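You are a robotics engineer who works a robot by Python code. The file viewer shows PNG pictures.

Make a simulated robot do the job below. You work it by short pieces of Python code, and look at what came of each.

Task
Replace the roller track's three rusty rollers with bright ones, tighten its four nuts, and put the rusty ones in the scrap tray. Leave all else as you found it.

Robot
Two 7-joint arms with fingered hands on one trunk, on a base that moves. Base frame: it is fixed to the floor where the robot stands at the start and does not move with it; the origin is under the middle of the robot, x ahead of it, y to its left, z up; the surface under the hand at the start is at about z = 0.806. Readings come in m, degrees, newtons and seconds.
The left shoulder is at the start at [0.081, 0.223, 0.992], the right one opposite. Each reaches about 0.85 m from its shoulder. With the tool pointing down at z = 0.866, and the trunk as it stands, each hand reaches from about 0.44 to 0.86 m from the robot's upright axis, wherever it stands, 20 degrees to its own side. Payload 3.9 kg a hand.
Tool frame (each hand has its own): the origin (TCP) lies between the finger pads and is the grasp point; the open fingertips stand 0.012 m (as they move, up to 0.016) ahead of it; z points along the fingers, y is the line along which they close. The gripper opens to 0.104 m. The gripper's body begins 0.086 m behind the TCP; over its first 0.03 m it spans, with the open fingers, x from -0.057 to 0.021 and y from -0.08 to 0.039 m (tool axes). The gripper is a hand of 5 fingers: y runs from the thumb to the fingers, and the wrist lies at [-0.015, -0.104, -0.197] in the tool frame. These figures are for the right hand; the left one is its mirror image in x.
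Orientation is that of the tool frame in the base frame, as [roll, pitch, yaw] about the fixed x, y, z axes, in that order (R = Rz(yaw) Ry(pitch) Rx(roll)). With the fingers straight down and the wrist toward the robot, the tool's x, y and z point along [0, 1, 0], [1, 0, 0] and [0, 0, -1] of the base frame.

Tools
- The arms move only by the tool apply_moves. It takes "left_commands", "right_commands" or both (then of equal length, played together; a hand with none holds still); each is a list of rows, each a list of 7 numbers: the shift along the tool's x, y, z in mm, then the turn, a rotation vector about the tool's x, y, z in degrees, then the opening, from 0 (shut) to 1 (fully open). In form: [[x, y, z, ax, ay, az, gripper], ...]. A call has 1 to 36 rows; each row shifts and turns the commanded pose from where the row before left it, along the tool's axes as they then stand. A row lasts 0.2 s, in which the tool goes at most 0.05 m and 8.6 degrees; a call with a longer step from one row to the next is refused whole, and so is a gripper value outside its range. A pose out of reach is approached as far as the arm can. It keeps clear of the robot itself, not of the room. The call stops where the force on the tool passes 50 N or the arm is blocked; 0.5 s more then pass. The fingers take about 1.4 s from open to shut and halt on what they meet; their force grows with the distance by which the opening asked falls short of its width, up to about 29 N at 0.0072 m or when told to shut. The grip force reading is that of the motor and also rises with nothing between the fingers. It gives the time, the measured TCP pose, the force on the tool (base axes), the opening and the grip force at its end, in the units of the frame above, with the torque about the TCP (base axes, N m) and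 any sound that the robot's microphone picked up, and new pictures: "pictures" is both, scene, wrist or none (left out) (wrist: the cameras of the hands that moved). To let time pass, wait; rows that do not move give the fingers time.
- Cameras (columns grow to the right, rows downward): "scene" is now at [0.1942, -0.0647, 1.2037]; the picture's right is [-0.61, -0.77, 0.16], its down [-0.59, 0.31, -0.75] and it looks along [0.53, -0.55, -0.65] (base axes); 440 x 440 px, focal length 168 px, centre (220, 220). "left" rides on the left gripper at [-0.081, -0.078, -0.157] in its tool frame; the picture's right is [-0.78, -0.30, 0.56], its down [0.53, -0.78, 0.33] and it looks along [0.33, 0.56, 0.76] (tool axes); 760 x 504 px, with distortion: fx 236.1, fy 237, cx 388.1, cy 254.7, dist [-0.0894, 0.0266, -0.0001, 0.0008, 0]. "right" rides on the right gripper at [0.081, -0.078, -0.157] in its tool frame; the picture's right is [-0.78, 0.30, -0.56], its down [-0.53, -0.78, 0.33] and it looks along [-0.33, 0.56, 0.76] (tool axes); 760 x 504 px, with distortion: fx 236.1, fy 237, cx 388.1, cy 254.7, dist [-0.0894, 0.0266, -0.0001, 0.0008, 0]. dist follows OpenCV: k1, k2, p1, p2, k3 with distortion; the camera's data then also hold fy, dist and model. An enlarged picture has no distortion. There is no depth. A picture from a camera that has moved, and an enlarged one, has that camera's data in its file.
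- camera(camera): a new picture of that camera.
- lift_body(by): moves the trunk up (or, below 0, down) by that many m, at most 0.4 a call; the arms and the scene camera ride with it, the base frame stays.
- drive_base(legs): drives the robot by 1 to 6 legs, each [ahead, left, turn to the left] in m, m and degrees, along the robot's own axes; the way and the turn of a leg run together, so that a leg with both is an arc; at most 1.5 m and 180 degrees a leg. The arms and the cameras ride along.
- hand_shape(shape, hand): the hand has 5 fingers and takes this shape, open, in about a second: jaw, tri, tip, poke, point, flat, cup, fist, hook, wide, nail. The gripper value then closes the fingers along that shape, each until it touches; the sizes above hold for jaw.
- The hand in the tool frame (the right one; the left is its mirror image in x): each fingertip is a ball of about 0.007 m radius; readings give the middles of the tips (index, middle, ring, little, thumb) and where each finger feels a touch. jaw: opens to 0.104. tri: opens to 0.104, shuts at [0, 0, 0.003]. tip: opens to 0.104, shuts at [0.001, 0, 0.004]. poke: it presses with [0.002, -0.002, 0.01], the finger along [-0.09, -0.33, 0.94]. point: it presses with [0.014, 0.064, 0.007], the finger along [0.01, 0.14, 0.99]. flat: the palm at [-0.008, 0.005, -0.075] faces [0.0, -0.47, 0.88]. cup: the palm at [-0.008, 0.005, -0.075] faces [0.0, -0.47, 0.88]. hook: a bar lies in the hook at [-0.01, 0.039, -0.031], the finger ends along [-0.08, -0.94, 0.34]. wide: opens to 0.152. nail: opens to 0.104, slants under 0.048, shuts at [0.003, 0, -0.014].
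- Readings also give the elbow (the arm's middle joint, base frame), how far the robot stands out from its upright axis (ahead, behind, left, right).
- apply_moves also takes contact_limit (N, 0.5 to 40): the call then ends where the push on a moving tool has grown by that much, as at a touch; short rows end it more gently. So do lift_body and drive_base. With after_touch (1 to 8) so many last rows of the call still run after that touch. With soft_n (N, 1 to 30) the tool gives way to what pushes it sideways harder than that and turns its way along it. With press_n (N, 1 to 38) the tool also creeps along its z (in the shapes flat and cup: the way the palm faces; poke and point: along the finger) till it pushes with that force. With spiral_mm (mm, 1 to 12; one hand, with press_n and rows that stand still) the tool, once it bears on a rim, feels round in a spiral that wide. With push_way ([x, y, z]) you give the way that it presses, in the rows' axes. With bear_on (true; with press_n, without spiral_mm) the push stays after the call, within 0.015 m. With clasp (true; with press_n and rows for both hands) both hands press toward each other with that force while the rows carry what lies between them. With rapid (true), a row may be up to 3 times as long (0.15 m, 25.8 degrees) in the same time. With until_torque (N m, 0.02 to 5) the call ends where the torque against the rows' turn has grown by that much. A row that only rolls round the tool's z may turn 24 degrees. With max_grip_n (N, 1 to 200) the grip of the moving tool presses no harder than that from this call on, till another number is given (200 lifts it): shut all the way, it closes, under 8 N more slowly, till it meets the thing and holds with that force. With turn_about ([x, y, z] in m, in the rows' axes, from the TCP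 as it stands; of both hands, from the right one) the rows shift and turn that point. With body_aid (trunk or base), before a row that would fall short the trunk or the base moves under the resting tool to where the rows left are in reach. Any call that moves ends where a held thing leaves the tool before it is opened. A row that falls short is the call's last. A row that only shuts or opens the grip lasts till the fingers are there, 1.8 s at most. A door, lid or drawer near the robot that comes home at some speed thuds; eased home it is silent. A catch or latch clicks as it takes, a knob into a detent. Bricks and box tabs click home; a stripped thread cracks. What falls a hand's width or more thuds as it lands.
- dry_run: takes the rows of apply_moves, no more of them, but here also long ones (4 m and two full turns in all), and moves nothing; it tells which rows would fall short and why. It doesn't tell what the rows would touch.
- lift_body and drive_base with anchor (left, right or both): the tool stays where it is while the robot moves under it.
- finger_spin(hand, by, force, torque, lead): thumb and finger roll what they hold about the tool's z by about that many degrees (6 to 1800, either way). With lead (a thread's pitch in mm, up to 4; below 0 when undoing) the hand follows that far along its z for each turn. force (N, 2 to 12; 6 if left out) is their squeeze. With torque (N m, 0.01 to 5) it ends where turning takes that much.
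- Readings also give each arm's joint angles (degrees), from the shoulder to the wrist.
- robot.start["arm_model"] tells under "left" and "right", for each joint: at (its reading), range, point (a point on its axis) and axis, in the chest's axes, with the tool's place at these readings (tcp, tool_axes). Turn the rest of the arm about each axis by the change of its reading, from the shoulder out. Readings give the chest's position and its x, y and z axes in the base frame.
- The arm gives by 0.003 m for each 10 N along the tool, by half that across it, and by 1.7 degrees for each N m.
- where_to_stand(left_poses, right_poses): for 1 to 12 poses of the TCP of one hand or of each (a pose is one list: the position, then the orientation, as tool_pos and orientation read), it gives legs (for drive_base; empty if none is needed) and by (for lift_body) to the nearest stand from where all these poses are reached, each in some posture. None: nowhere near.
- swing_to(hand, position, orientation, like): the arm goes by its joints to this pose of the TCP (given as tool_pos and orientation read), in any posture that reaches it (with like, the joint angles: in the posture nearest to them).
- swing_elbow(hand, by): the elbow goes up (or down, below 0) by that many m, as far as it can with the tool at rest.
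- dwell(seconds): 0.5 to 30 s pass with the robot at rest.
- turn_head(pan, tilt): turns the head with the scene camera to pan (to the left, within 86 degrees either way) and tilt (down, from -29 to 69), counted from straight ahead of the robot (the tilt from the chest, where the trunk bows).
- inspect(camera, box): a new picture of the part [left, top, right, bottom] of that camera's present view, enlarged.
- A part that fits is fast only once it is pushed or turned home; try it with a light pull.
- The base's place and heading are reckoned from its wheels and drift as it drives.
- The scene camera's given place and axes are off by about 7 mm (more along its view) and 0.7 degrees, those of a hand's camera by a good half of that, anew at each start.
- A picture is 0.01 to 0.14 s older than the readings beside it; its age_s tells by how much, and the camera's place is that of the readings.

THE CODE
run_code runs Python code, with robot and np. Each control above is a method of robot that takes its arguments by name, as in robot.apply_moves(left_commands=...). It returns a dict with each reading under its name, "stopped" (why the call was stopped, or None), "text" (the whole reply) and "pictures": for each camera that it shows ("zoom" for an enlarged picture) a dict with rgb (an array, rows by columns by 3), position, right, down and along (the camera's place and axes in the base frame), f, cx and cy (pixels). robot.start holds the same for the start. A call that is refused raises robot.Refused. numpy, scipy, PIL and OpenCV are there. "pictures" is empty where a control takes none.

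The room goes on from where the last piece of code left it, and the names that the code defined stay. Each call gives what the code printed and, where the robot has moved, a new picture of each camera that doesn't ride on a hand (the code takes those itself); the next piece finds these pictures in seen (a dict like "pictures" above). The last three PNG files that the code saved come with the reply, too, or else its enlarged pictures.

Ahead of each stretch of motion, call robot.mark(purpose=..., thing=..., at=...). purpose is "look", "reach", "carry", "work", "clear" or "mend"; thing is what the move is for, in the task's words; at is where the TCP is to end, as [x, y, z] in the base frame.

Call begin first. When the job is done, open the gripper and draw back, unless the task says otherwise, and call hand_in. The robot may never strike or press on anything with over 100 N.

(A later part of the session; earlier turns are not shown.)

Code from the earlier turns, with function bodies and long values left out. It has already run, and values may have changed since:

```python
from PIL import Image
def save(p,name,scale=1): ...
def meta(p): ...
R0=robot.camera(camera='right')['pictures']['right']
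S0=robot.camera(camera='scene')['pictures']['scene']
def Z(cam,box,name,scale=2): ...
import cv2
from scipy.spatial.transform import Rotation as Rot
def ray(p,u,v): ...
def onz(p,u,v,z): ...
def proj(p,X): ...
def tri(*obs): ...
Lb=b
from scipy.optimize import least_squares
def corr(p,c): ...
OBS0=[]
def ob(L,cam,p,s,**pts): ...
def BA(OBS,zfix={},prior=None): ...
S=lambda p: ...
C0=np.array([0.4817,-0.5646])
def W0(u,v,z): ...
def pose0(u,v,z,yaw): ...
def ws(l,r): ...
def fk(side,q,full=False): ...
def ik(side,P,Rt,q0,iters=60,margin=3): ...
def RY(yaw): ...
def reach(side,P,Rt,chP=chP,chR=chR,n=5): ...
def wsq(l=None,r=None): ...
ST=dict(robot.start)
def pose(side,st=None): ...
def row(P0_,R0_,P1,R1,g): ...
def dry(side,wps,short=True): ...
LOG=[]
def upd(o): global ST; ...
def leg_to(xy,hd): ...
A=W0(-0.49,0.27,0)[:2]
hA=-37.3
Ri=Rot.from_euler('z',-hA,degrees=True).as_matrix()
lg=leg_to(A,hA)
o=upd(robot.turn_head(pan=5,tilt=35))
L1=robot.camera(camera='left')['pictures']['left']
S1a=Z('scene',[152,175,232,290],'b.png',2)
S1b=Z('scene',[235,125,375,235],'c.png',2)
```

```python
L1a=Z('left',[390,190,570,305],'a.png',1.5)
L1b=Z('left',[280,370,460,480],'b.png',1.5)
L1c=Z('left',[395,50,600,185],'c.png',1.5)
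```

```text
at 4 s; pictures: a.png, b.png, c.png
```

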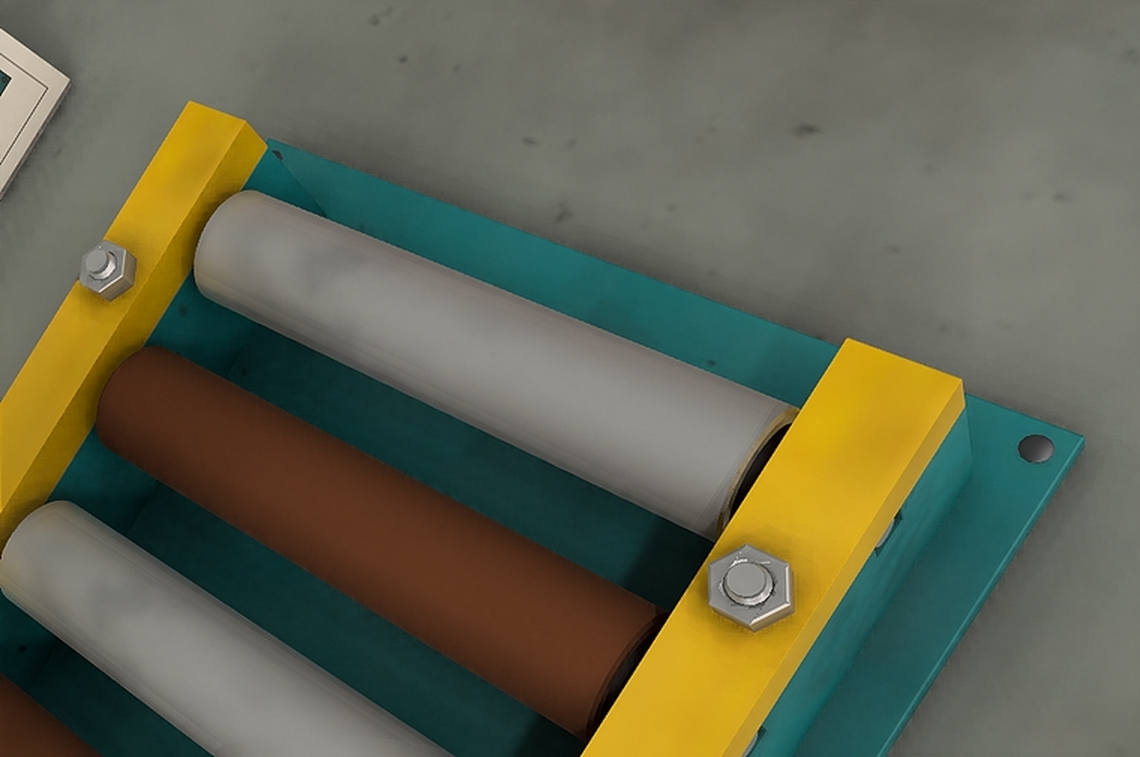

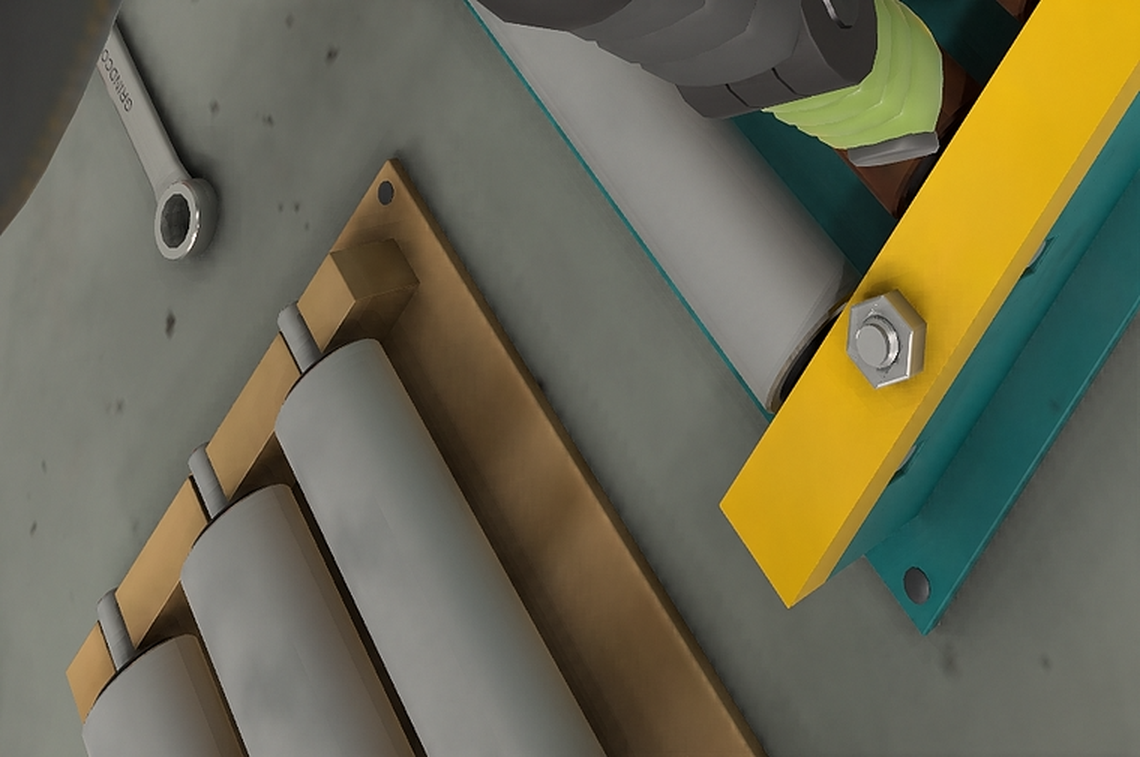

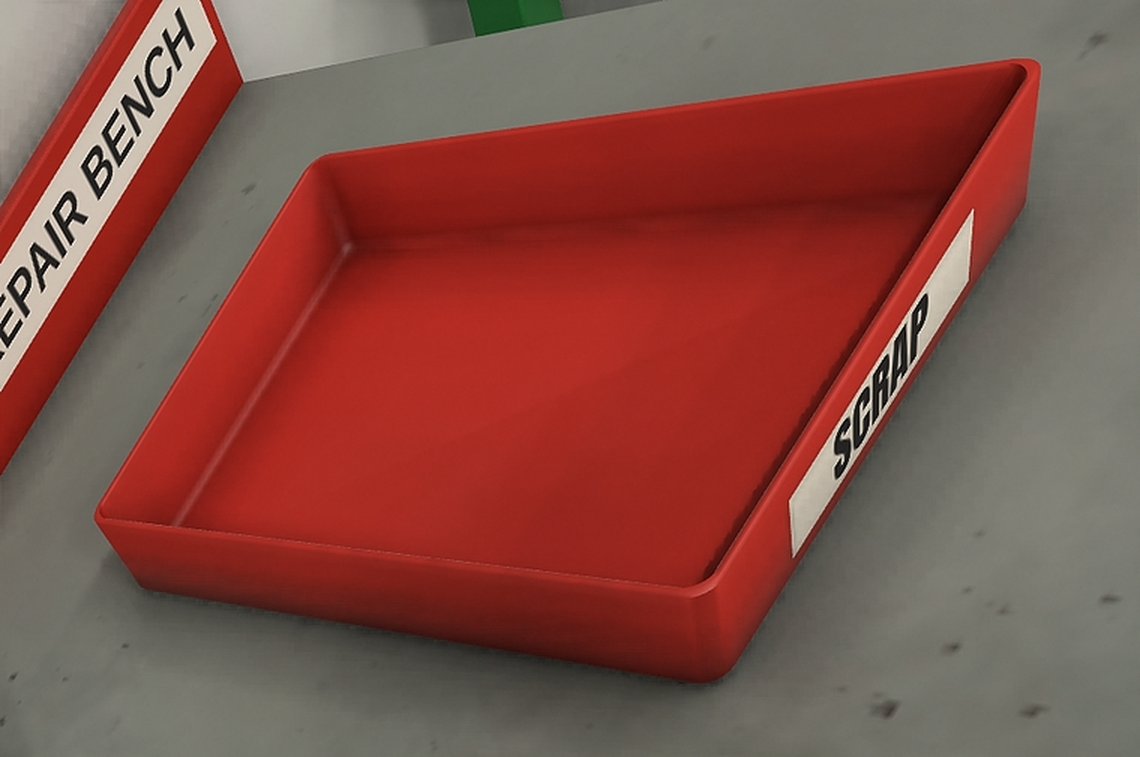

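```python
OBS=[(0,)+o for o in OBS0]
def ob(stand,cam,p,s,**pts):
    for k,(u,v) in pts.items(): OBS.append((stand,cam,meta(p),k,u/s,v/s))
ob(1,'scene',S1a,2,sFL=(349,74),fbo=(180,127),fbi=(195,166),fbil=(207,201),fwil=(241,292),rvFL=(196,249),nbi=(333,575),nbo=(359,649),nbol=(369,678),nwl=(400,750),rvNL=(372,795),sNL=(559,501),kFR=(18,398))
ob(1,'scene',S1b,2,sFR=(102,343),sNR=(385,603),fbRo=(191,320),fbRi=(216,343),nbRi=(477,558),nbRo=(521,595),rvNR=(493,706),lab1=(602,454),lab2=(775,358),tNL=(569,413),tNR=(835,318),tFL=(233,188),tFR=(461,131))
ob(1,'left',L1a,1.5,sFR=(96,261),sNR=(744,579),fbRo=(190,101),fbRi=(245,121),nbRi=(847,338),nbRo=(962,379),rvNR=(1036,449))
ob(1,'left',L1b,1.5,sNL=(871,345),nbi=(720,505),nbo=(788,608),rvNL=(916,585),kFR=(386,193),ring=(175,221),spot1=(170,324),wFRo=(330,252))
ob(1,'left',L1c,1.5,lab1=(793,558),lab2=(973,210),tNL=(710,593),tNR=(1036,60),tFL=(96,517),tFR=(316,157))
from scipy.sparse import lil_matrix
CAMS=['scene','left','right']
def BA2(OBS,zfix={},shot_sig=(0.0004,0.0012),verbose=True,pix=0.7,extra=None):
    shots={}
    for o in OBS: shots.setdefault((o[0],o[1],tuple(np.round(o[2]['position'],4)),tuple(np.round(o[2]['along'],4))),len(shots))
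    sid=lambda o:shots[(o[0],o[1],tuple(np.round(o[2]['position'],4)),tuple(np.round(o[2]['along'],4)))]
    names=[n for n in dict.fromkeys(o[3] for o in OBS) if len({sid(o) for o in OBS if o[3]==n})>1]
    O=[o for o in OBS if o[3] in names]; ns=max(o[0] for o in O); nsh=len(shots)
    X0=np.array([tri(*[(o[2],o[4],o[5]) for o in O if o[3]==n])[0] for n in names])
    ci=np.array([CAMS.index(o[1]) for o in O]); si=np.array([sid(o) for o in O]); ti=np.array([o[0] for o in O]); ni=np.array([names.index(o[3]) for o in O])
    Pc=np.array([o[2]['position'] for o in O]); Rc_=Rot.from_matrix(np.array([np.stack([o[2]['right'],o[2]['down'],o[2]['along']],1) for o in O])).as_matrix()
    dirs=np.array([Rc_[i].T@ray(o[2],o[4],o[5])[1] for i,o in enumerate(O)]); xy=dirs[:,:2]/dirs[:,2:]; ff=np.array([o[2]['f'] for o in O])
    sig=np.array([[.004,.004,.006,.007,.007,.007],[.0025,.0025,.003,.004,.004,.004],[.0025,.0025,.003,.004,.004,.004]])
    ssig=np.r_[[shot_sig[0]]*3,[shot_sig[1]]*3]
    def split(x): return x[:18].reshape(3,6),np.vstack([np.zeros(3),x[18:18+3*ns].reshape(-1,3)]),x[18+3*ns:18+3*ns+6*nsh].reshape(-1,6),x[18+3*ns+6*nsh:].reshape(-1,3)
    def err(x):
        C,T,Sh,X=split(x); c=C[ci]+Sh[si]; t=T[ti]; Xw=X[ni]-np.r_[C0,0]
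        cs,sn=np.cos(t[:,2]),np.sin(t[:,2])
        Xr=np.stack([cs*Xw[:,0]-sn*Xw[:,1]+t[:,0]+C0[0],sn*Xw[:,0]+cs*Xw[:,1]+t[:,1]+C0[1],Xw[:,2]],1)
        Xc=np.einsum('nji,nj->ni',Rc_,Xr-Pc)-c[:,:3]; Xc=Rot.from_rotvec(c[:,3:]).inv().apply(Xc)
        return (Xc[:,:2]/Xc[:,2:]-xy)*ff[:,None]
    def res(x):
        C,T,Sh,X=split(x)
        r=[(err(x)/pix).ravel(),(C/sig).ravel(),(T[1:]/[.02,.02,.03]).ravel(),(Sh/ssig).ravel(),[(X[names.index(n),2]-z)/s for n,(z,s) in zfix.items()]]
        if extra: r.append(extra(dict(zip(names,X)),T))
        return np.concatenate(r)
    s=least_squares(res,np.r_[np.zeros(18+3*ns+6*nsh),X0.ravel()],x_scale=1e-3,loss='soft_l1',f_scale=2)
    C,T,Sh,X=split(s.x); e=err(s.x)
    if verbose:
        for o,ee in zip(O,e):
            if np.abs(ee).max()>2: print('big',o[0],o[1],o[3],ee)
        print('pix rms',np.sqrt((e**2).mean()))
        cov=np.linalg.inv(s.jac.T@s.jac); sd=np.sqrt(np.diag(cov))
        for i,k in enumerate(CAMS): print(k,C[i,:3]*1000,np.degrees(C[i,3:]),'sd',sd[6*i:6*i+3]*1000)
        print('stands',T*[1000,1000,57.3]); print('shot rms',np.sqrt((Sh**2).mean(0))*[1000,1000,1000,57.3,57.3,57.3])
    return dict(zip(CAMS,C)),T,dict(zip(names,X)),{k:Sh[i] for k,i in shots.items()}
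def inS(X,k):
    t=TS[k]; return Rot.from_euler('z',t[2]).apply(np.array(X)-np.r_[C0,0])+np.r_[C0+t[:2],0]
CAL,TS,PW,SH=BA2(OBS,{'spot1':(.806,.002)})
for k in['ring','jawL','jawR','spot1','spot2','sNL','sNR','sFL','sFR','tNL','tNR','tFL','tFR']: print(k,inS(PW[k],1))
```

```text
pix rms 0.31742760256928504
scene [ 1.8636 -4.5073 -9.5307] [-0.3264  0.3017  0.1382] sd [1.2048 1.6424 1.5787]
left [-0.2242  0.6103  3.1691] [ 0.2311 -0.3192  0.198 ] sd [1.4706 1.7735 1.5285]
right [-0.6081  0.3656 -6.1518] [ 0.0699 -0.021  -0.3701] sd [1.6811 1.4278 1.6469]
stands [[ 0.      0.      0.    ]
 [-0.7966 -3.789  -0.0758]]
shot rms [0.0611 0.0389 0.0471 0.0108 0.0084 0.0188]
ring [ 0.6816 -0.2264  0.8154]
jawL [ 0.8749 -0.2372  0.8098]
jawR [ 0.8772 -0.255   0.81  ]
spot1 [ 0.6689 -0.1896  0.8046]
spot2 [ 0.7013 -0.261   0.8039]
sNL [ 0.3886 -0.4336  0.8929]
sNR [ 0.3571 -0.6766  0.8917]
sFL [ 0.6036 -0.4616  0.8926]
sFR [ 0.5741 -0.705   0.8896]
tNL [ 0.4203 -0.9069  0.8552]
tNR [ 0.3961 -1.118   0.8541]
tFL [ 0.7184 -0.9457  0.8547]
tFR [ 0.6973 -1.1618  0.8499]
at 4 s; pictures: none, as the robot has not moved
```

```python
from scipy.interpolate import PchipInterpolator
print('sign TL',tri((corr(S0,CAL['scene']),407/2.4,273/2.4),(corr(R0,CAL['right']),769/1.6,72/1.6)),'TR',tri((corr(S0,CAL['scene']),597/2.4,285/2.4),(corr(R0,CAL['right']),933/1.6,300/1.6)))
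def path(P,Rm,g,wps,step=0.04,astep=7.5,n=None,ease=True,blend=0.03):
    """poses along a polyline with rounded corners; wps = (pos,R,grip)"""
    Ps=[np.array(P,float)]+[np.array(w[0],float) for w in wps]; Rs=[Rm]+[w[1] for w in wps]; gs=[g]+[w[2] for w in wps]
    rv=[np.zeros(3)]
    for r in Rs[1:]:
        v=Rot.from_matrix(r@Rm.T).as_rotvec(); a=np.linalg.norm(v)
        if a>1e-6:
            alt=v*(a-2*np.pi)/a
            if np.linalg.norm(alt-rv[-1])<np.linalg.norm(v-rv[-1]): v=alt
        rv.append(v)
    Y=np.array([np.r_[p,v,gg] for p,v,gg in zip(Ps,rv,gs)])
    cost=lambda a,b:max(np.linalg.norm(a[:3]-b[:3])/step,np.degrees(np.linalg.norm(a[3:6]-b[3:6]))/astep,abs(a[6]-b[6])/0.14,1e-6)
    D=[Y[0]]
    for i in range(1,len(Y)-1):
        l0=np.linalg.norm(Y[i,:3]-Y[i-1,:3]); l1=np.linalg.norm(Y[i+1,:3]-Y[i,:3])
        a=Y[i]+(Y[i-1]-Y[i])*min(.5,blend/max(l0,1e-6)); b=Y[i]+(Y[i+1]-Y[i])*min(.5,blend/max(l1,1e-6))
        D+=[(1-t)**2*a+2*t*(1-t)*Y[i]+t*t*b for t in np.linspace(0,1,9)]
    D.append(Y[-1]); D=np.array(D); s=np.r_[0,np.cumsum([cost(D[i],D[i+1]) for i in range(len(D)-1)])]
    if n is None: n=int(np.ceil(s[-1]+(2 if ease and s[-1]>1 else 0)-1e-9))
    n=max(n,1); w=np.ones(n)
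    if ease and n>=4: w[0]=w[-1]=0.3; w[1]=w[-2]=0.7
    elif ease and n==3: w[0]=w[-1]=0.6
    ss=np.cumsum(w)/w.sum()*s[-1]
    Q=np.stack([np.interp(ss,s,D[:,j]) for j in range(7)],1)
    return [(q[:3],Rot.from_rotvec(q[3:6]).as_matrix()@Rm,float(np.clip(q[6],0,1))) for q in Q]
GR={'left':1.0,'right':1.0}; CMD={}
def torows(P,Rm,poses):
    rows=[]
    for p,r,g in poses: rows.append(row(P,Rm,p,r,g)); P,Rm=p,r
    return rows
def brief(o,sides=('left','right')):
    print('t',o['clock'],'stopped',o['stopped'], {k:v for k,v in o.items() if 'sound' in k or 'hear' in k})
    for s in sides:
        print(' ',s,o[s+'_tool_pos'],o[s+'_orientation'],'F',o[s+'_contact_force'],'T',o[s+'_torque'],'w',o[s+'_grip_width'],'gf',o[s+'_grip_force'],{k:v for k,v in o.items() if k.startswith(s) and ('touch' in k or 'mean' in k)})
        print('    q',o[s+'_joint angles'])
KNOWN=set(robot.start)|{'text','pictures'}
def move(side,wps,dryrun=False,hold=0,frm=None,show=True,pk={},**kw):
    P,Rm=frm or pose(side); poses=path(P,Rm,GR[side],wps,**pk); poses+=[poses[-1]]*hold
    rows=torows(P,Rm,poses)
    if dryrun: print(len(rows),'rows:',robot.dry_run(**{side+'_commands':rows})['text']); return
    kw.setdefault('pictures','none')
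    o=upd(robot.apply_moves(**{side+'_commands':rows},**kw)); GR[side]=poses[-1][2]; CMD[side]=(poses[-1][0],poses[-1][1])
    if show:
        brief(o,(side,)); p,r=pose(side); print('    err mm',(p-poses[-1][0])*1000,'deg',Rot.from_matrix(r@poses[-1][1].T).as_rotvec(degrees=True),'new keys',{k:o[k] for k in o if k not in KNOWN})
    return o
def mark(p,t,at): robot.mark(purpose=p,thing=t,at=[float(x) for x in at])
ring=inS(PW['ring'],1); jm=(inS(PW['jawL'],1)+inS(PW['jawR'],1))/2
d=(jm-ring); yawS=np.degrees(np.arctan2(d[1],d[0])); print(yawS)
# shank axis from the picture (neck centres)
pL=corr(Lb,CAL['left']); n1=inS(onz(pL,481/1.5,222/1.5,0.811),1); n2=inS(onz(pL,668/1.5,548/1.5,0.812),1); print(n1,n2,np.degrees(np.arctan2(*(n1-n2)[1::-1])))
yawS=np.degrees(np.arctan2(*(n1-ring)[1::-1])); print(yawS)
ax=np.array([np.cos(np.radians(yawS)),np.sin(np.radians(yawS)),0])
Gsp=ring+ax*0.125; Gsp[2]=0.817
wps=[([0.66,-0.26,1.0],RY(10),0.6),(Gsp+[0,0,0.05],RY(yawS),0.4)]
move('left',wps+[(Gsp,RY(yawS),0.4)],dryrun=True)
```

```text
sign TL (array([ 0.9021, -0.4078,  1.0637]), [0.5, 0.5]) TR (array([ 0.8497, -0.8119,  1.0637]), [0.9, 0.9])
-5.774520693481176
[ 0.8412 -0.2484  0.811 ] [ 0.6993 -0.2278  0.812 ] -8.288138986776142
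-7.844838456087866
20 rows: every row is in reach
left fingertips at the last pose, as now bent (base frame): [[0.792, -0.301, 0.816], [0.809, -0.304, 0.815], [0.825, -0.307, 0.819], [0.841, -0.306, 0.838], [0.814, -0.186, 0.817]]
at 4 s; pictures: scene
```

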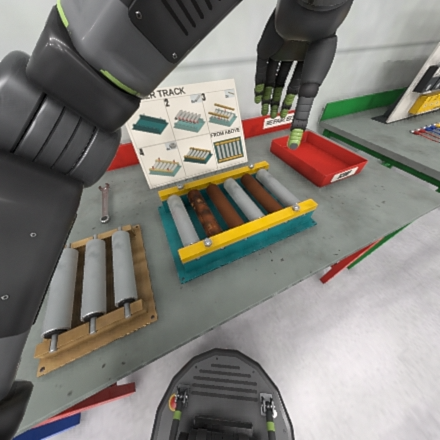

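```python
mark('reach','spanner',Gsp)
o=upd(robot.hand_shape(shape='tri',hand='left')); print(o['left_fingertips'],o['left_grip_width'])
o=move('left',wps,pictures='wrist')
print(o['text'])
L2=o['pictures']['left']; save(L2,'a.png',1.6)
```

```text
[[-0.0079, 0.0577, 0.0025], [0.0086, 0.059, 0.004], [0.0252, -0.0072, -0.0531], [0.0359, -0.0091, -0.056], [-0.0004, -0.0587, 0.0019]] 0.1021
t 10.0 stopped None {}
  left [0.8061, -0.2445, 0.8688] [179.8, 0.1, -7.7] F [-0.6, 0.2, -0.1] T [0.0, -0.01, -0.01] w 0.0417 gf 0.0 {}
    q [103.9, 49.2, -64.3, 37.0, 105.0, -93.4, -70.1]
    err mm [ 0.7149 -1.0015  1.8   ] deg [-0.1846  0.1261  0.145 ] new keys {"left joints allow a turn about the tool's z of": [10.0, -190.0]}
clock: 10.0
left_tool_pos: [0.8061, -0.2445, 0.8688]
left_orientation: [179.8, 0.1, -7.7]
left_contact_force: [-0.6, 0.2, -0.1]
left_torque: [0.0, -0.01, -0.01]
left_grip_width: 0.0417
left_grip_force: 0.0
left_shape: tri
left_fingertips: [[-0.0094, 0.0286, 0.0039], [0.0088, 0.0288, 0.0041], [0.0253, -0.007, -0.0552], [0.0377, -0.0081, -0.0619], [0.0001, -0.0286, 0.0028]]
left_joint angles: [103.9, 49.2, -64.3, 37.0, 105.0, -93.4, -70.1]
left_elbow: [0.5543, -0.05, 0.9976]
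right_tool_pos: [0.0558, -0.78, 0.999]
right_orientation: [-180.0, 0.0, 53.2]
right_contact_force: [-0.7, -0.5, 0.6]
right_torque: [0.02, -0.02, 0.01]
right_grip_width: 0.1036
right_grip_force: 0.0
right_shape: jaw
right_fingertips: [[0.0066, 0.058, 0.003], [-0.0113, 0.0585, 0.0045], [-0.0275, 0.0591, -0.0002], [-0.0426, 0.0571, -0.0184], [-0.0003, -0.0587, 0.0022]]
right_joint angles: [62.1, 128.0, -24.5, 122.4, 118.8, -63.1, 13.5]
right_elbow: [-0.298, -0.5923, 1.1359]
left joints allow a turn about the tool's z of: [10.0, -190.0]
trunk travel left (down, up): [-0.125, 0.266]
robot x, y, heading: [0.0265, -0.2343, -36.6]
stands out: [0.693, 0.44, 0.611, 0.559]
chest position: [0.0672, -0.2593, 1.001]
chest axes: [[0.7758, -0.5791, -0.2507], [0.5982, 0.8014, -0.0001], [0.2009, -0.1498, 0.9681]]
head pan, tilt: [5.0, 35.0]
at 10 s; pictures: scene, a.png
```

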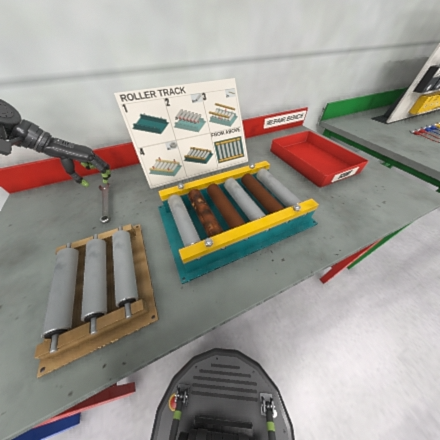

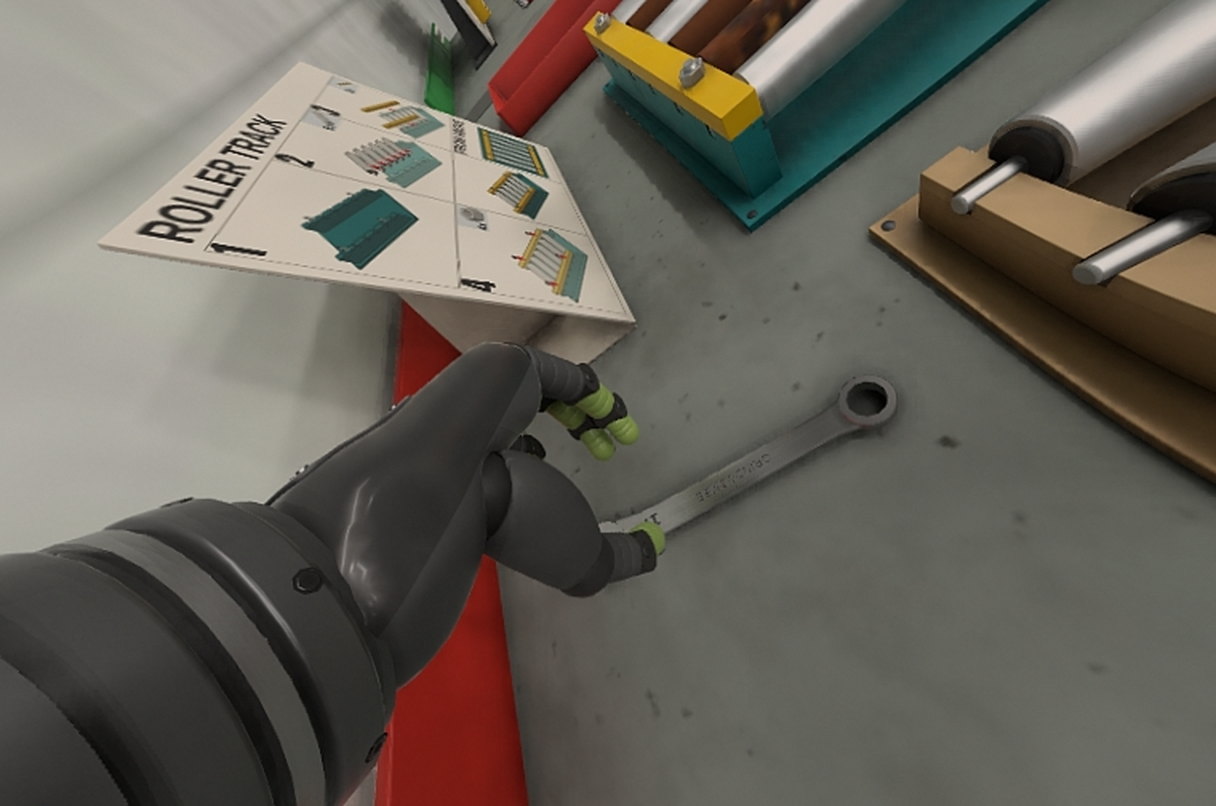

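```python
L2a=Z('left',[380,215,610,360],'a.png',1.5)
L2b=Z('left',[355,0,600,175],'b.png',1.5)
L2c=Z('left',[510,225,575,275],'c.png',1.5)
```

```text
at 10 s; pictures: a.png, b.png, c.png
```

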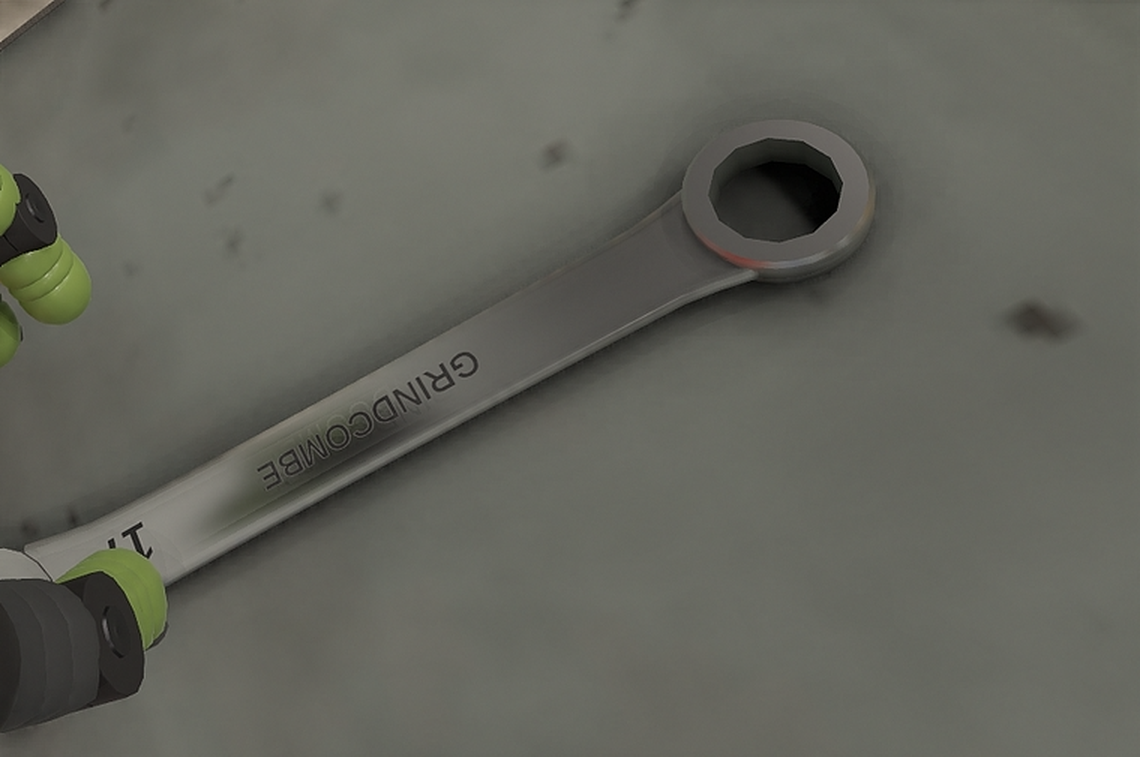

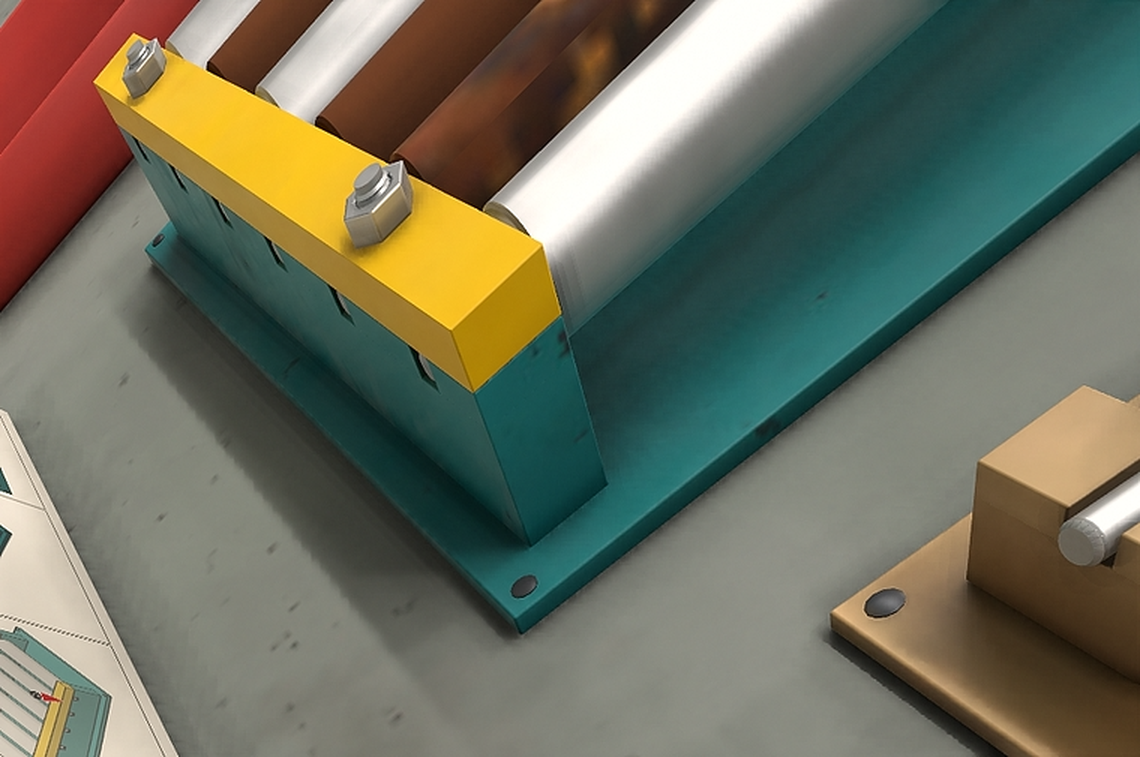

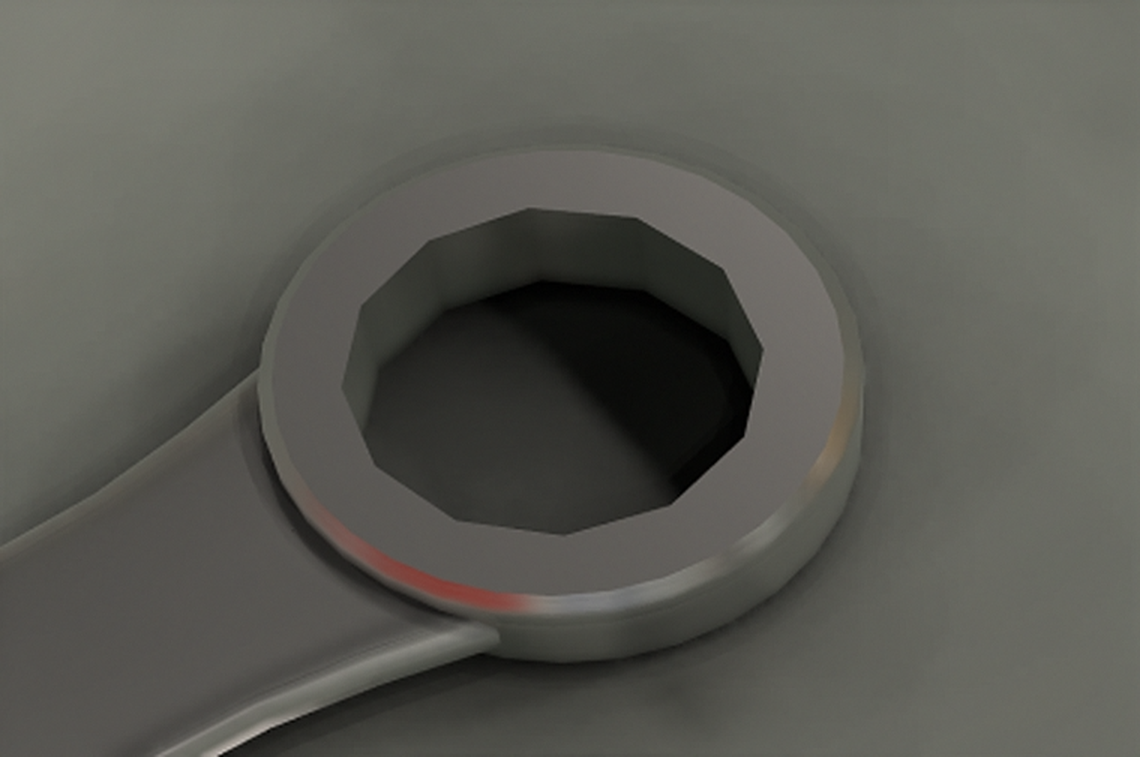

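```python
ob(1,'left',L2a,1.5,ring=(776,188),spot1=(1040,320),spot2=(555,154))
ob(1,'left',L2b,1.5,sFL=(370,177),sFR=(134,50),fbo=(453,331),fbi=(542,243),fbil=(562,314),fwil=(607,484),rvFL=(524,587),kFR=(884,603),wFRo=(978,461),fbRo=(94,81),fbRi=(135,33))
CAL,TS,PW,SH=BA2(OBS,{'spot1':(.806,.002)})
def cp(p,cam): return corr(p,CAL[cam])
ring=inS(PW['ring'],1); print(ring,inS(PW['spot1'],1),inS(PW['spot2'],1))
cs=np.array([onz(cp(L2c,'left'),u/1.5,v/1.5,ring[2]) for u,v in[(529,208),(637,218),(724,269),(763,349),(744,436),(671,504),(563,535),(455,519),(375,464),(342,387),(361,305),(429,241)]])
c=cs.mean(0); print(c,np.linalg.norm(cs-c,axis=1)*1000,np.degrees(np.arctan2(cs[:,1]-c[1],cs[:,0]-c[0])))
X=cs[0]; print('depth',[(h,proj(cp(L2c,'left'),X-[0,0,h/1000])*1.5) for h in(8,9,10,11,12)])
def topview(p,c,z,yaw,wu,wv,res=0.0002,name=None,grid=0.01):
    # image: up = +u (direction yaw), left = +v
    nu,nv=int(wu/res),int(wv/res); uu=(nu/2-np.arange(nu)-.5)*res; vv=(nv/2-np.arange(nv)-.5)*res
    U,V=np.meshgrid(uu,vv,indexing='ij'); a=np.radians(yaw)
    X=np.stack([c[0]+U*np.cos(a)-V*np.sin(a),c[1]+U*np.sin(a)+V*np.cos(a),np.full(U.shape,z)],-1).reshape(-1,3)
    uv=(proj(p,X)-0.5).reshape(nu,nv,2).astype(np.float32)
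    im=cv2.remap(np.ascontiguousarray(p['rgb']),uv[...,0],uv[...,1],cv2.INTER_CUBIC)
    if grid:
        ov=im.copy()
        for k in range(-40,41):
            x=int(round(nv/2+k*grid/res)); y=int(round(nu/2+k*grid/res)); col=(255,0,0) if k==0 else (0,255,255)
            cv2.line(ov,(x,0),(x,nu),col,1); cv2.line(ov,(0,y),(nv,y),col,1)
        im=cv2.addWeighted(ov,.4,im,.6,0)
    if name: Image.fromarray(im).save(name)
    return im
ring=c
_=topview(cp(L2a,'left'),ring+ax*0.09,ring[2]-0.0035,yawS+90,0.06,0.23,name='a.png')
```

```text
pix rms 0.3613274703111177
scene [  2.3756  -4.6712 -10.5557] [-0.2006  0.4449  0.2495] sd [1.0824 1.7008 1.5521]
left [ 0.1975 -2.4231  1.1918] [ 0.4793 -0.3192  0.258 ] sd [1.3088 1.0219 1.4611]
right [ 2.1439  2.5354 -5.9123] [ 0.0184  0.1575 -0.2537] sd [1.2913 1.3436 1.6357]
stands [[ 0.      0.      0.    ]
 [ 0.27   -0.6566 -0.0533]]
shot rms [0.1029 0.0725 0.2512 0.0389 0.019  0.02  ]
[ 0.6878 -0.2272  0.8124] [ 0.6751 -0.1899  0.8013] [ 0.7076 -0.2623  0.801 ]
[ 0.6885 -0.2271  0.8124] [9.7659 9.7663 9.8037 9.7531 9.754  9.7604 9.7919 9.7764 9.7545 9.736  9.7758 9.7282] [-127.0172 -157.1774  172.8419  143.086   113.0298   83.2059   52.7099   22.7309   -7.2372  -36.8553  -67.0598  -96.8428]
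depth [(8, array([[536.841 , 261.6962]])), (9, array([[537.7878, 268.18  ]])), (10, array([[538.7275, 274.615 ]])), (11, array([[539.6602, 281.0018]])), (12, array([[540.5858, 287.3409]]))]
at 10 s; pictures: a.png
```

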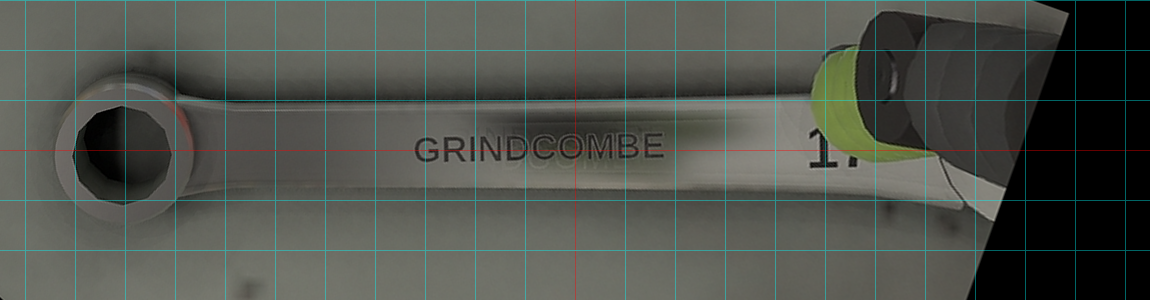

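```python
yawS=-7.15; ax=np.array([np.cos(np.radians(yawS)),np.sin(np.radians(yawS)),0])
SP_HOME=dict(ring=ring.copy(),yaw=yawS)
Gsp=ring+ax*0.122; Gsp[2]=0.814
def run(side,poses,frm=None,show=True,**kw):
    P,Rm=frm or pose(side); rows=torows(P,Rm,poses); kw.setdefault('pictures','none')
    o=upd(robot.apply_moves(**{side+'_commands':rows},**kw)); GR[side]=poses[-1][2]; CMD[side]=(poses[-1][0],poses[-1][1])
    if show:
        brief(o,(side,)); p,r=pose(side); print('    err mm',(p-poses[-1][0])*1000,'deg',Rot.from_matrix(r@poses[-1][1].T).as_rotvec(degrees=True),{k:o[k] for k in o if k not in KNOWN})
        print('    tips',o[side+'_fingertips'])
    return o
def creep(P,Rm,g,dz,step=0.001):
    n=int(np.ceil(abs(dz)/step-1e-9)); return [(np.array(P)+[0,0,dz*(i+1)/n],Rm,g) for i in range(n)]
P,Rm=pose('left'); A1=np.r_[Gsp[:2],0.822]
poses=path(P,Rm,GR['left'],[(np.r_[Gsp[:2],0.84],RY(yawS),0.33),(A1,RY(yawS),0.33)],step=0.012)+creep(A1,RY(yawS),0.33,-0.014)
print(len(poses))
o=run('left',poses,contact_limit=2.0,pictures='wrist'); print(o['text'][:600])
L3=Z('left',[350,215,620,385],'a.png',1.5)
```

```text
20
t 14.9 stopped stopped in row 18 (left hand): the force on the tool changed by as much as was asked; the commanded pose now lies on the row's line, as far along as the tool got {}
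  left [0.8099, -0.2418, 0.8116] [-179.7, -0.1, -7.1] F [-0.7, -0.2, 0.0] T [0.03, 0.0, -0.03] w 0.0344 gf 0.0 {'left_touch': [None, [0.0128, 0.0227, 0.0117], None, None, [-0.0045, -0.0295, 0.0119]]}
    q [96.6, 50.1, -62.5, 38.5, 105.1, -88.3, -72.5]
    err mm [0.3477 0.4355 3.6   ] deg [ 0.2853 -0.1364  0.0503] {'left_touch': [None, [0.0128, 0.0227, 0.0117], None, None, [-0.0045, -0.0295, 0.0119]], "left joints allow a turn about the tool's z of": [10.0, -190.0], 'stopped in row 18 (left hand)': "the force on the tool changed by as much as was asked; the commanded pose now lies on the row's line, as far along as the tool got"}
    tips [[-0.0089, 0.0235, 0.0045], [0.0088, 0.0241, 0.0041], [0.0253, -0.007, -0.0552], [0.0377, -0.0081, -0.0619], [0.0004, -0.0261, 0.0034]]
clock: 14.9
left_tool_pos: [0.8099, -0.2418, 0.8116]
left_orientation: [-179.7, -0.1, -7.1]
left_contact_force: [-0.7, -0.2, 0.0]
left_torque: [0.03, 0.0, -0.03]
left_grip_width: 0.0344
left_grip_force: 0.0
left_shape: tri
left_fingertips: [[-0.0089, 0.0235, 0.0045], [0.0088, 0.0241, 0.0041], [0.0253, -0.007, -0.0552], [0.0377, -0.0081, -0.0619], [0.0004, -0.0261, 0.0034]]
left_touch: [-, [0.0128, 0.0227, 0.0117], -, -, [-0.0045, -0.0295, 0.0119]]
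left_joint angles: [96.6, 50.1, -62.5, 38.5, 105.1, -88.3, -72.5]
left_elbow: [0.5542, -0.043, 0.9725]
right_tool_pos: [0.056, -0.7802, 0.9988]
righ
at 15 s; pictures: scene, a.png
```

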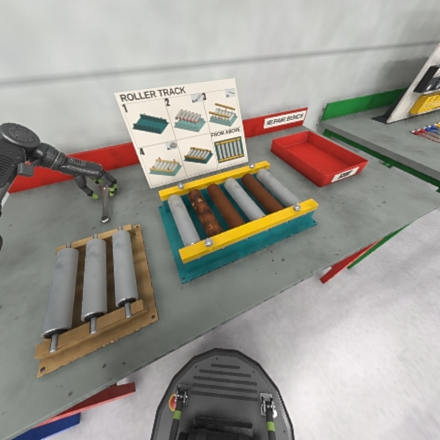

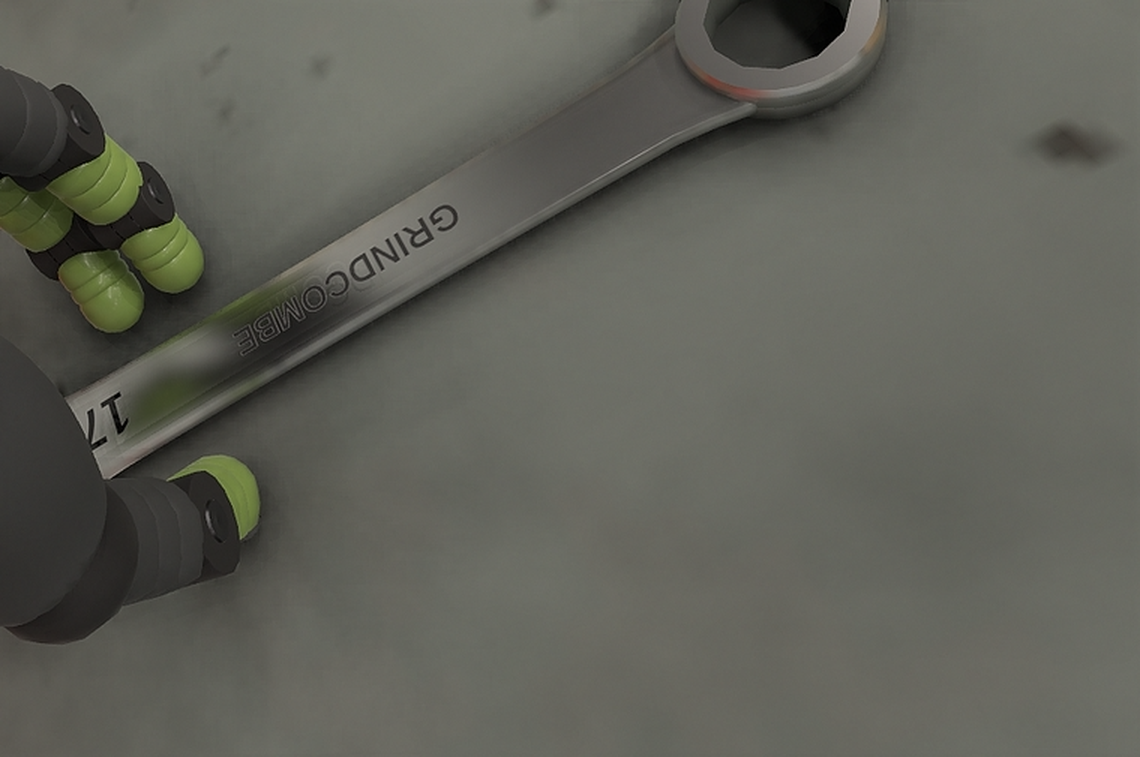

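```python
def grip(side,g,n=1,**kw):
    kw.setdefault('pictures','none')
    o=upd(robot.apply_moves(**{side+'_commands':[[0,0,0,0,0,0,g]]*n},**kw)); GR[side]=g; brief(o,(side,)); print('    tips',o[side+'_fingertips']); return o
L3r=Z('left',[505,195,580,250],'b.png',1.5); POSE_SP=pose('left')
o=grip('left',0.0)
L4=Z('left',[350,195,620,385],'a.png',1.5)
```

```text
t 16.5 stopped None {}
  left [0.8094, -0.2403, 0.814] [-179.7, -0.1, -7.1] F [0.1, 0.8, 4.5] T [0.04, 0.0, 0.0] w 0.0137 gf 4.7 {'left_mean force': [0.03, -0.37, 1.56], 'left_touch': [[-0.0076, 0.0069, 0.0074], [0.0088, 0.0082, 0.0083], None, None, [0.0002, -0.0097, 0.0085]]}
    q [96.7, 50.1, -62.5, 38.5, 105.1, -88.4, -72.5]
    tips [[-0.0081, 0.0108, 0.0029], [0.0086, 0.0117, 0.0033], [0.0252, -0.0067, -0.0579], [0.0361, -0.0086, -0.0638], [0.0002, -0.0136, 0.0017]]
at 16 s; pictures: scene, b.png, a.png
```

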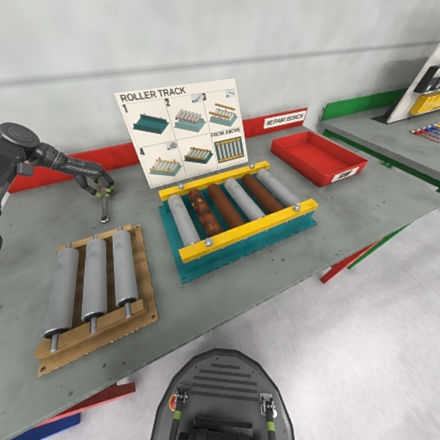

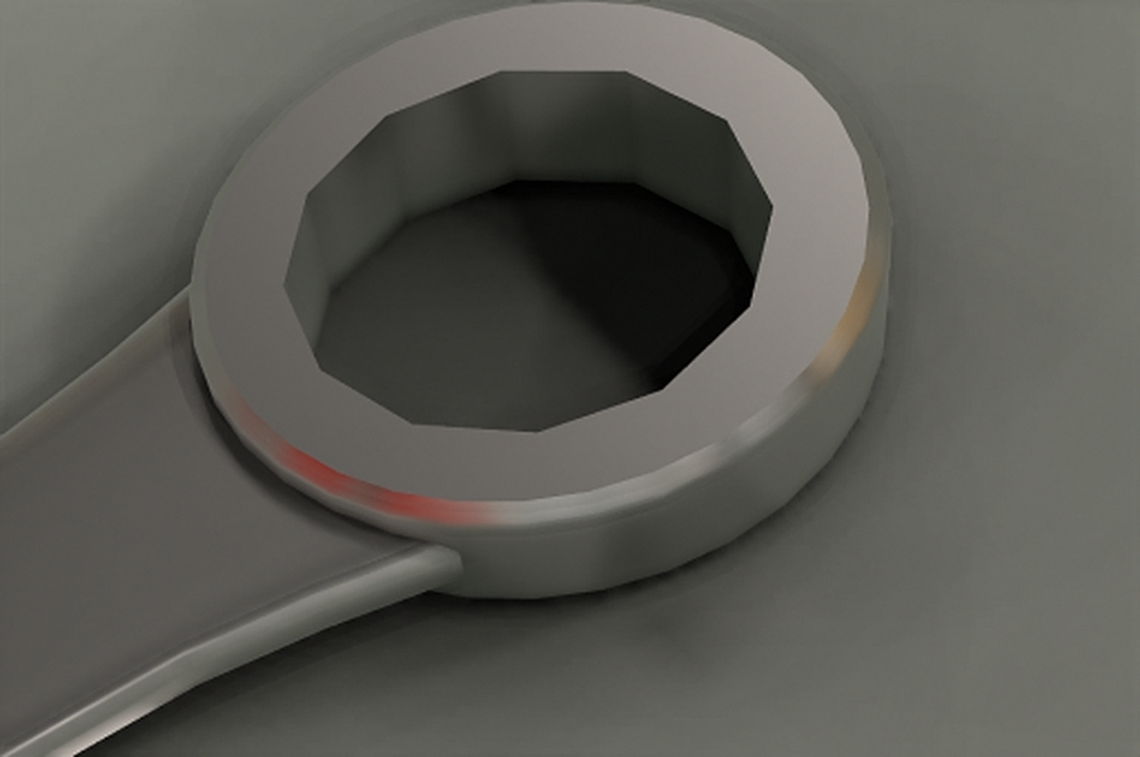

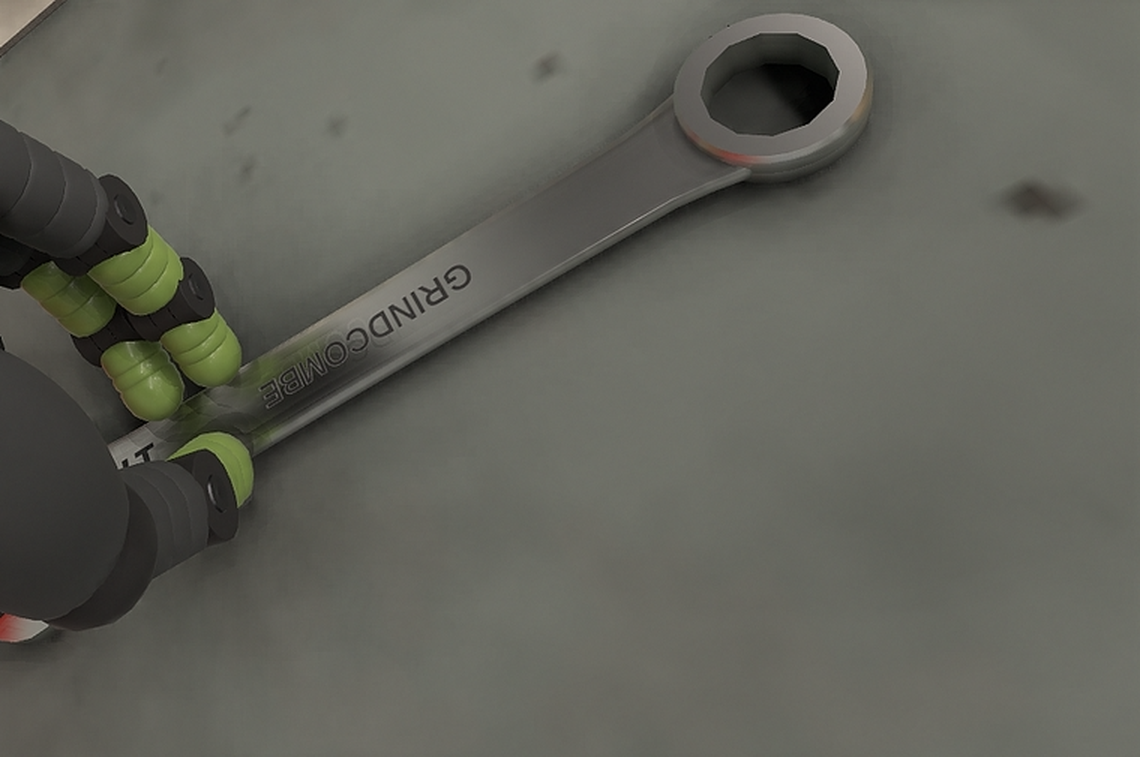

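```python
mark('mend','spanner',[0.8099,-0.2418,0.8116])
o=upd(robot.apply_moves(left_commands=[[0,0,0,0,0,0,0.25]]+[[0,0.4,0.8,0,0,0,0.25]]*3+[[0,0,0,0,0,0,0.25]]*3,press_n=6,pictures='none')); brief(o,('left',)); print(o['left_fingertips'],{k:o[k] for k in o if k not in KNOWN})
o=grip('left',0.0,n=3,press_n=6)
L4=Z('left',[350,195,620,385],'a.png',1.5)
L4f=Z('left',[365,245,445,325],'b.png',1.5)
```

```text
t 19.0 stopped None {}
  left [0.8092, -0.2423, 0.8131] [-179.5, -0.1, -7.2] F [0.2, 0.6, 5.5] T [0.14, 0.01, 0.01] w 0.0261 gf 0.1 {'left_mean force': [0.58, 0.79, 4.77], 'left_touch': [[-0.0144, 0.0216, 0.0124], None, None, None, [-0.0034, -0.0246, 0.0117]]}
    q [96.5, 49.9, -62.5, 38.5, 105.0, -88.3, -72.5]
[[-0.0079, 0.0195, 0.0036], [0.0086, 0.0194, 0.0046], [0.0251, -0.0075, -0.055], [0.036, -0.0077, -0.0621], [-0.0002, -0.0206, 0.003]] {'left_mean force': [0.58, 0.79, 4.77], 'left_touch': [[-0.0144, 0.0216, 0.0124], None, None, None, [-0.0034, -0.0246, 0.0117]], 'right_mean force': [0.08, 0.22, -0.19], "left joints allow a turn about the tool's z of": [10.0, -190.0]}
t 20.2 stopped None {}
  left [0.8097, -0.2421, 0.813] [-179.5, -0.1, -7.2] F [0.0, 2.5, 5.6] T [0.05, 0.03, 0.02] w 0.0134 gf 5.2 {'left_mean force': [0.03, 1.95, 5.91], 'left_touch': [[-0.0085, 0.0079, 0.0072], [0.008, 0.0073, 0.0052], None, None, [-0.001, -0.013, 0.0077]]}
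    q [96.6, 49.8, -62.5, 38.2, 104.9, -88.3, -72.6]
    tips [[-0.0086, 0.0119, 0.004], [0.0072, 0.0125, 0.0043], [0.0246, -0.0066, -0.0569], [0.0378, -0.0077, -0.0623], [0.0002, -0.0166, 0.0035]]
at 20 s; pictures: scene, a.png, b.png
```

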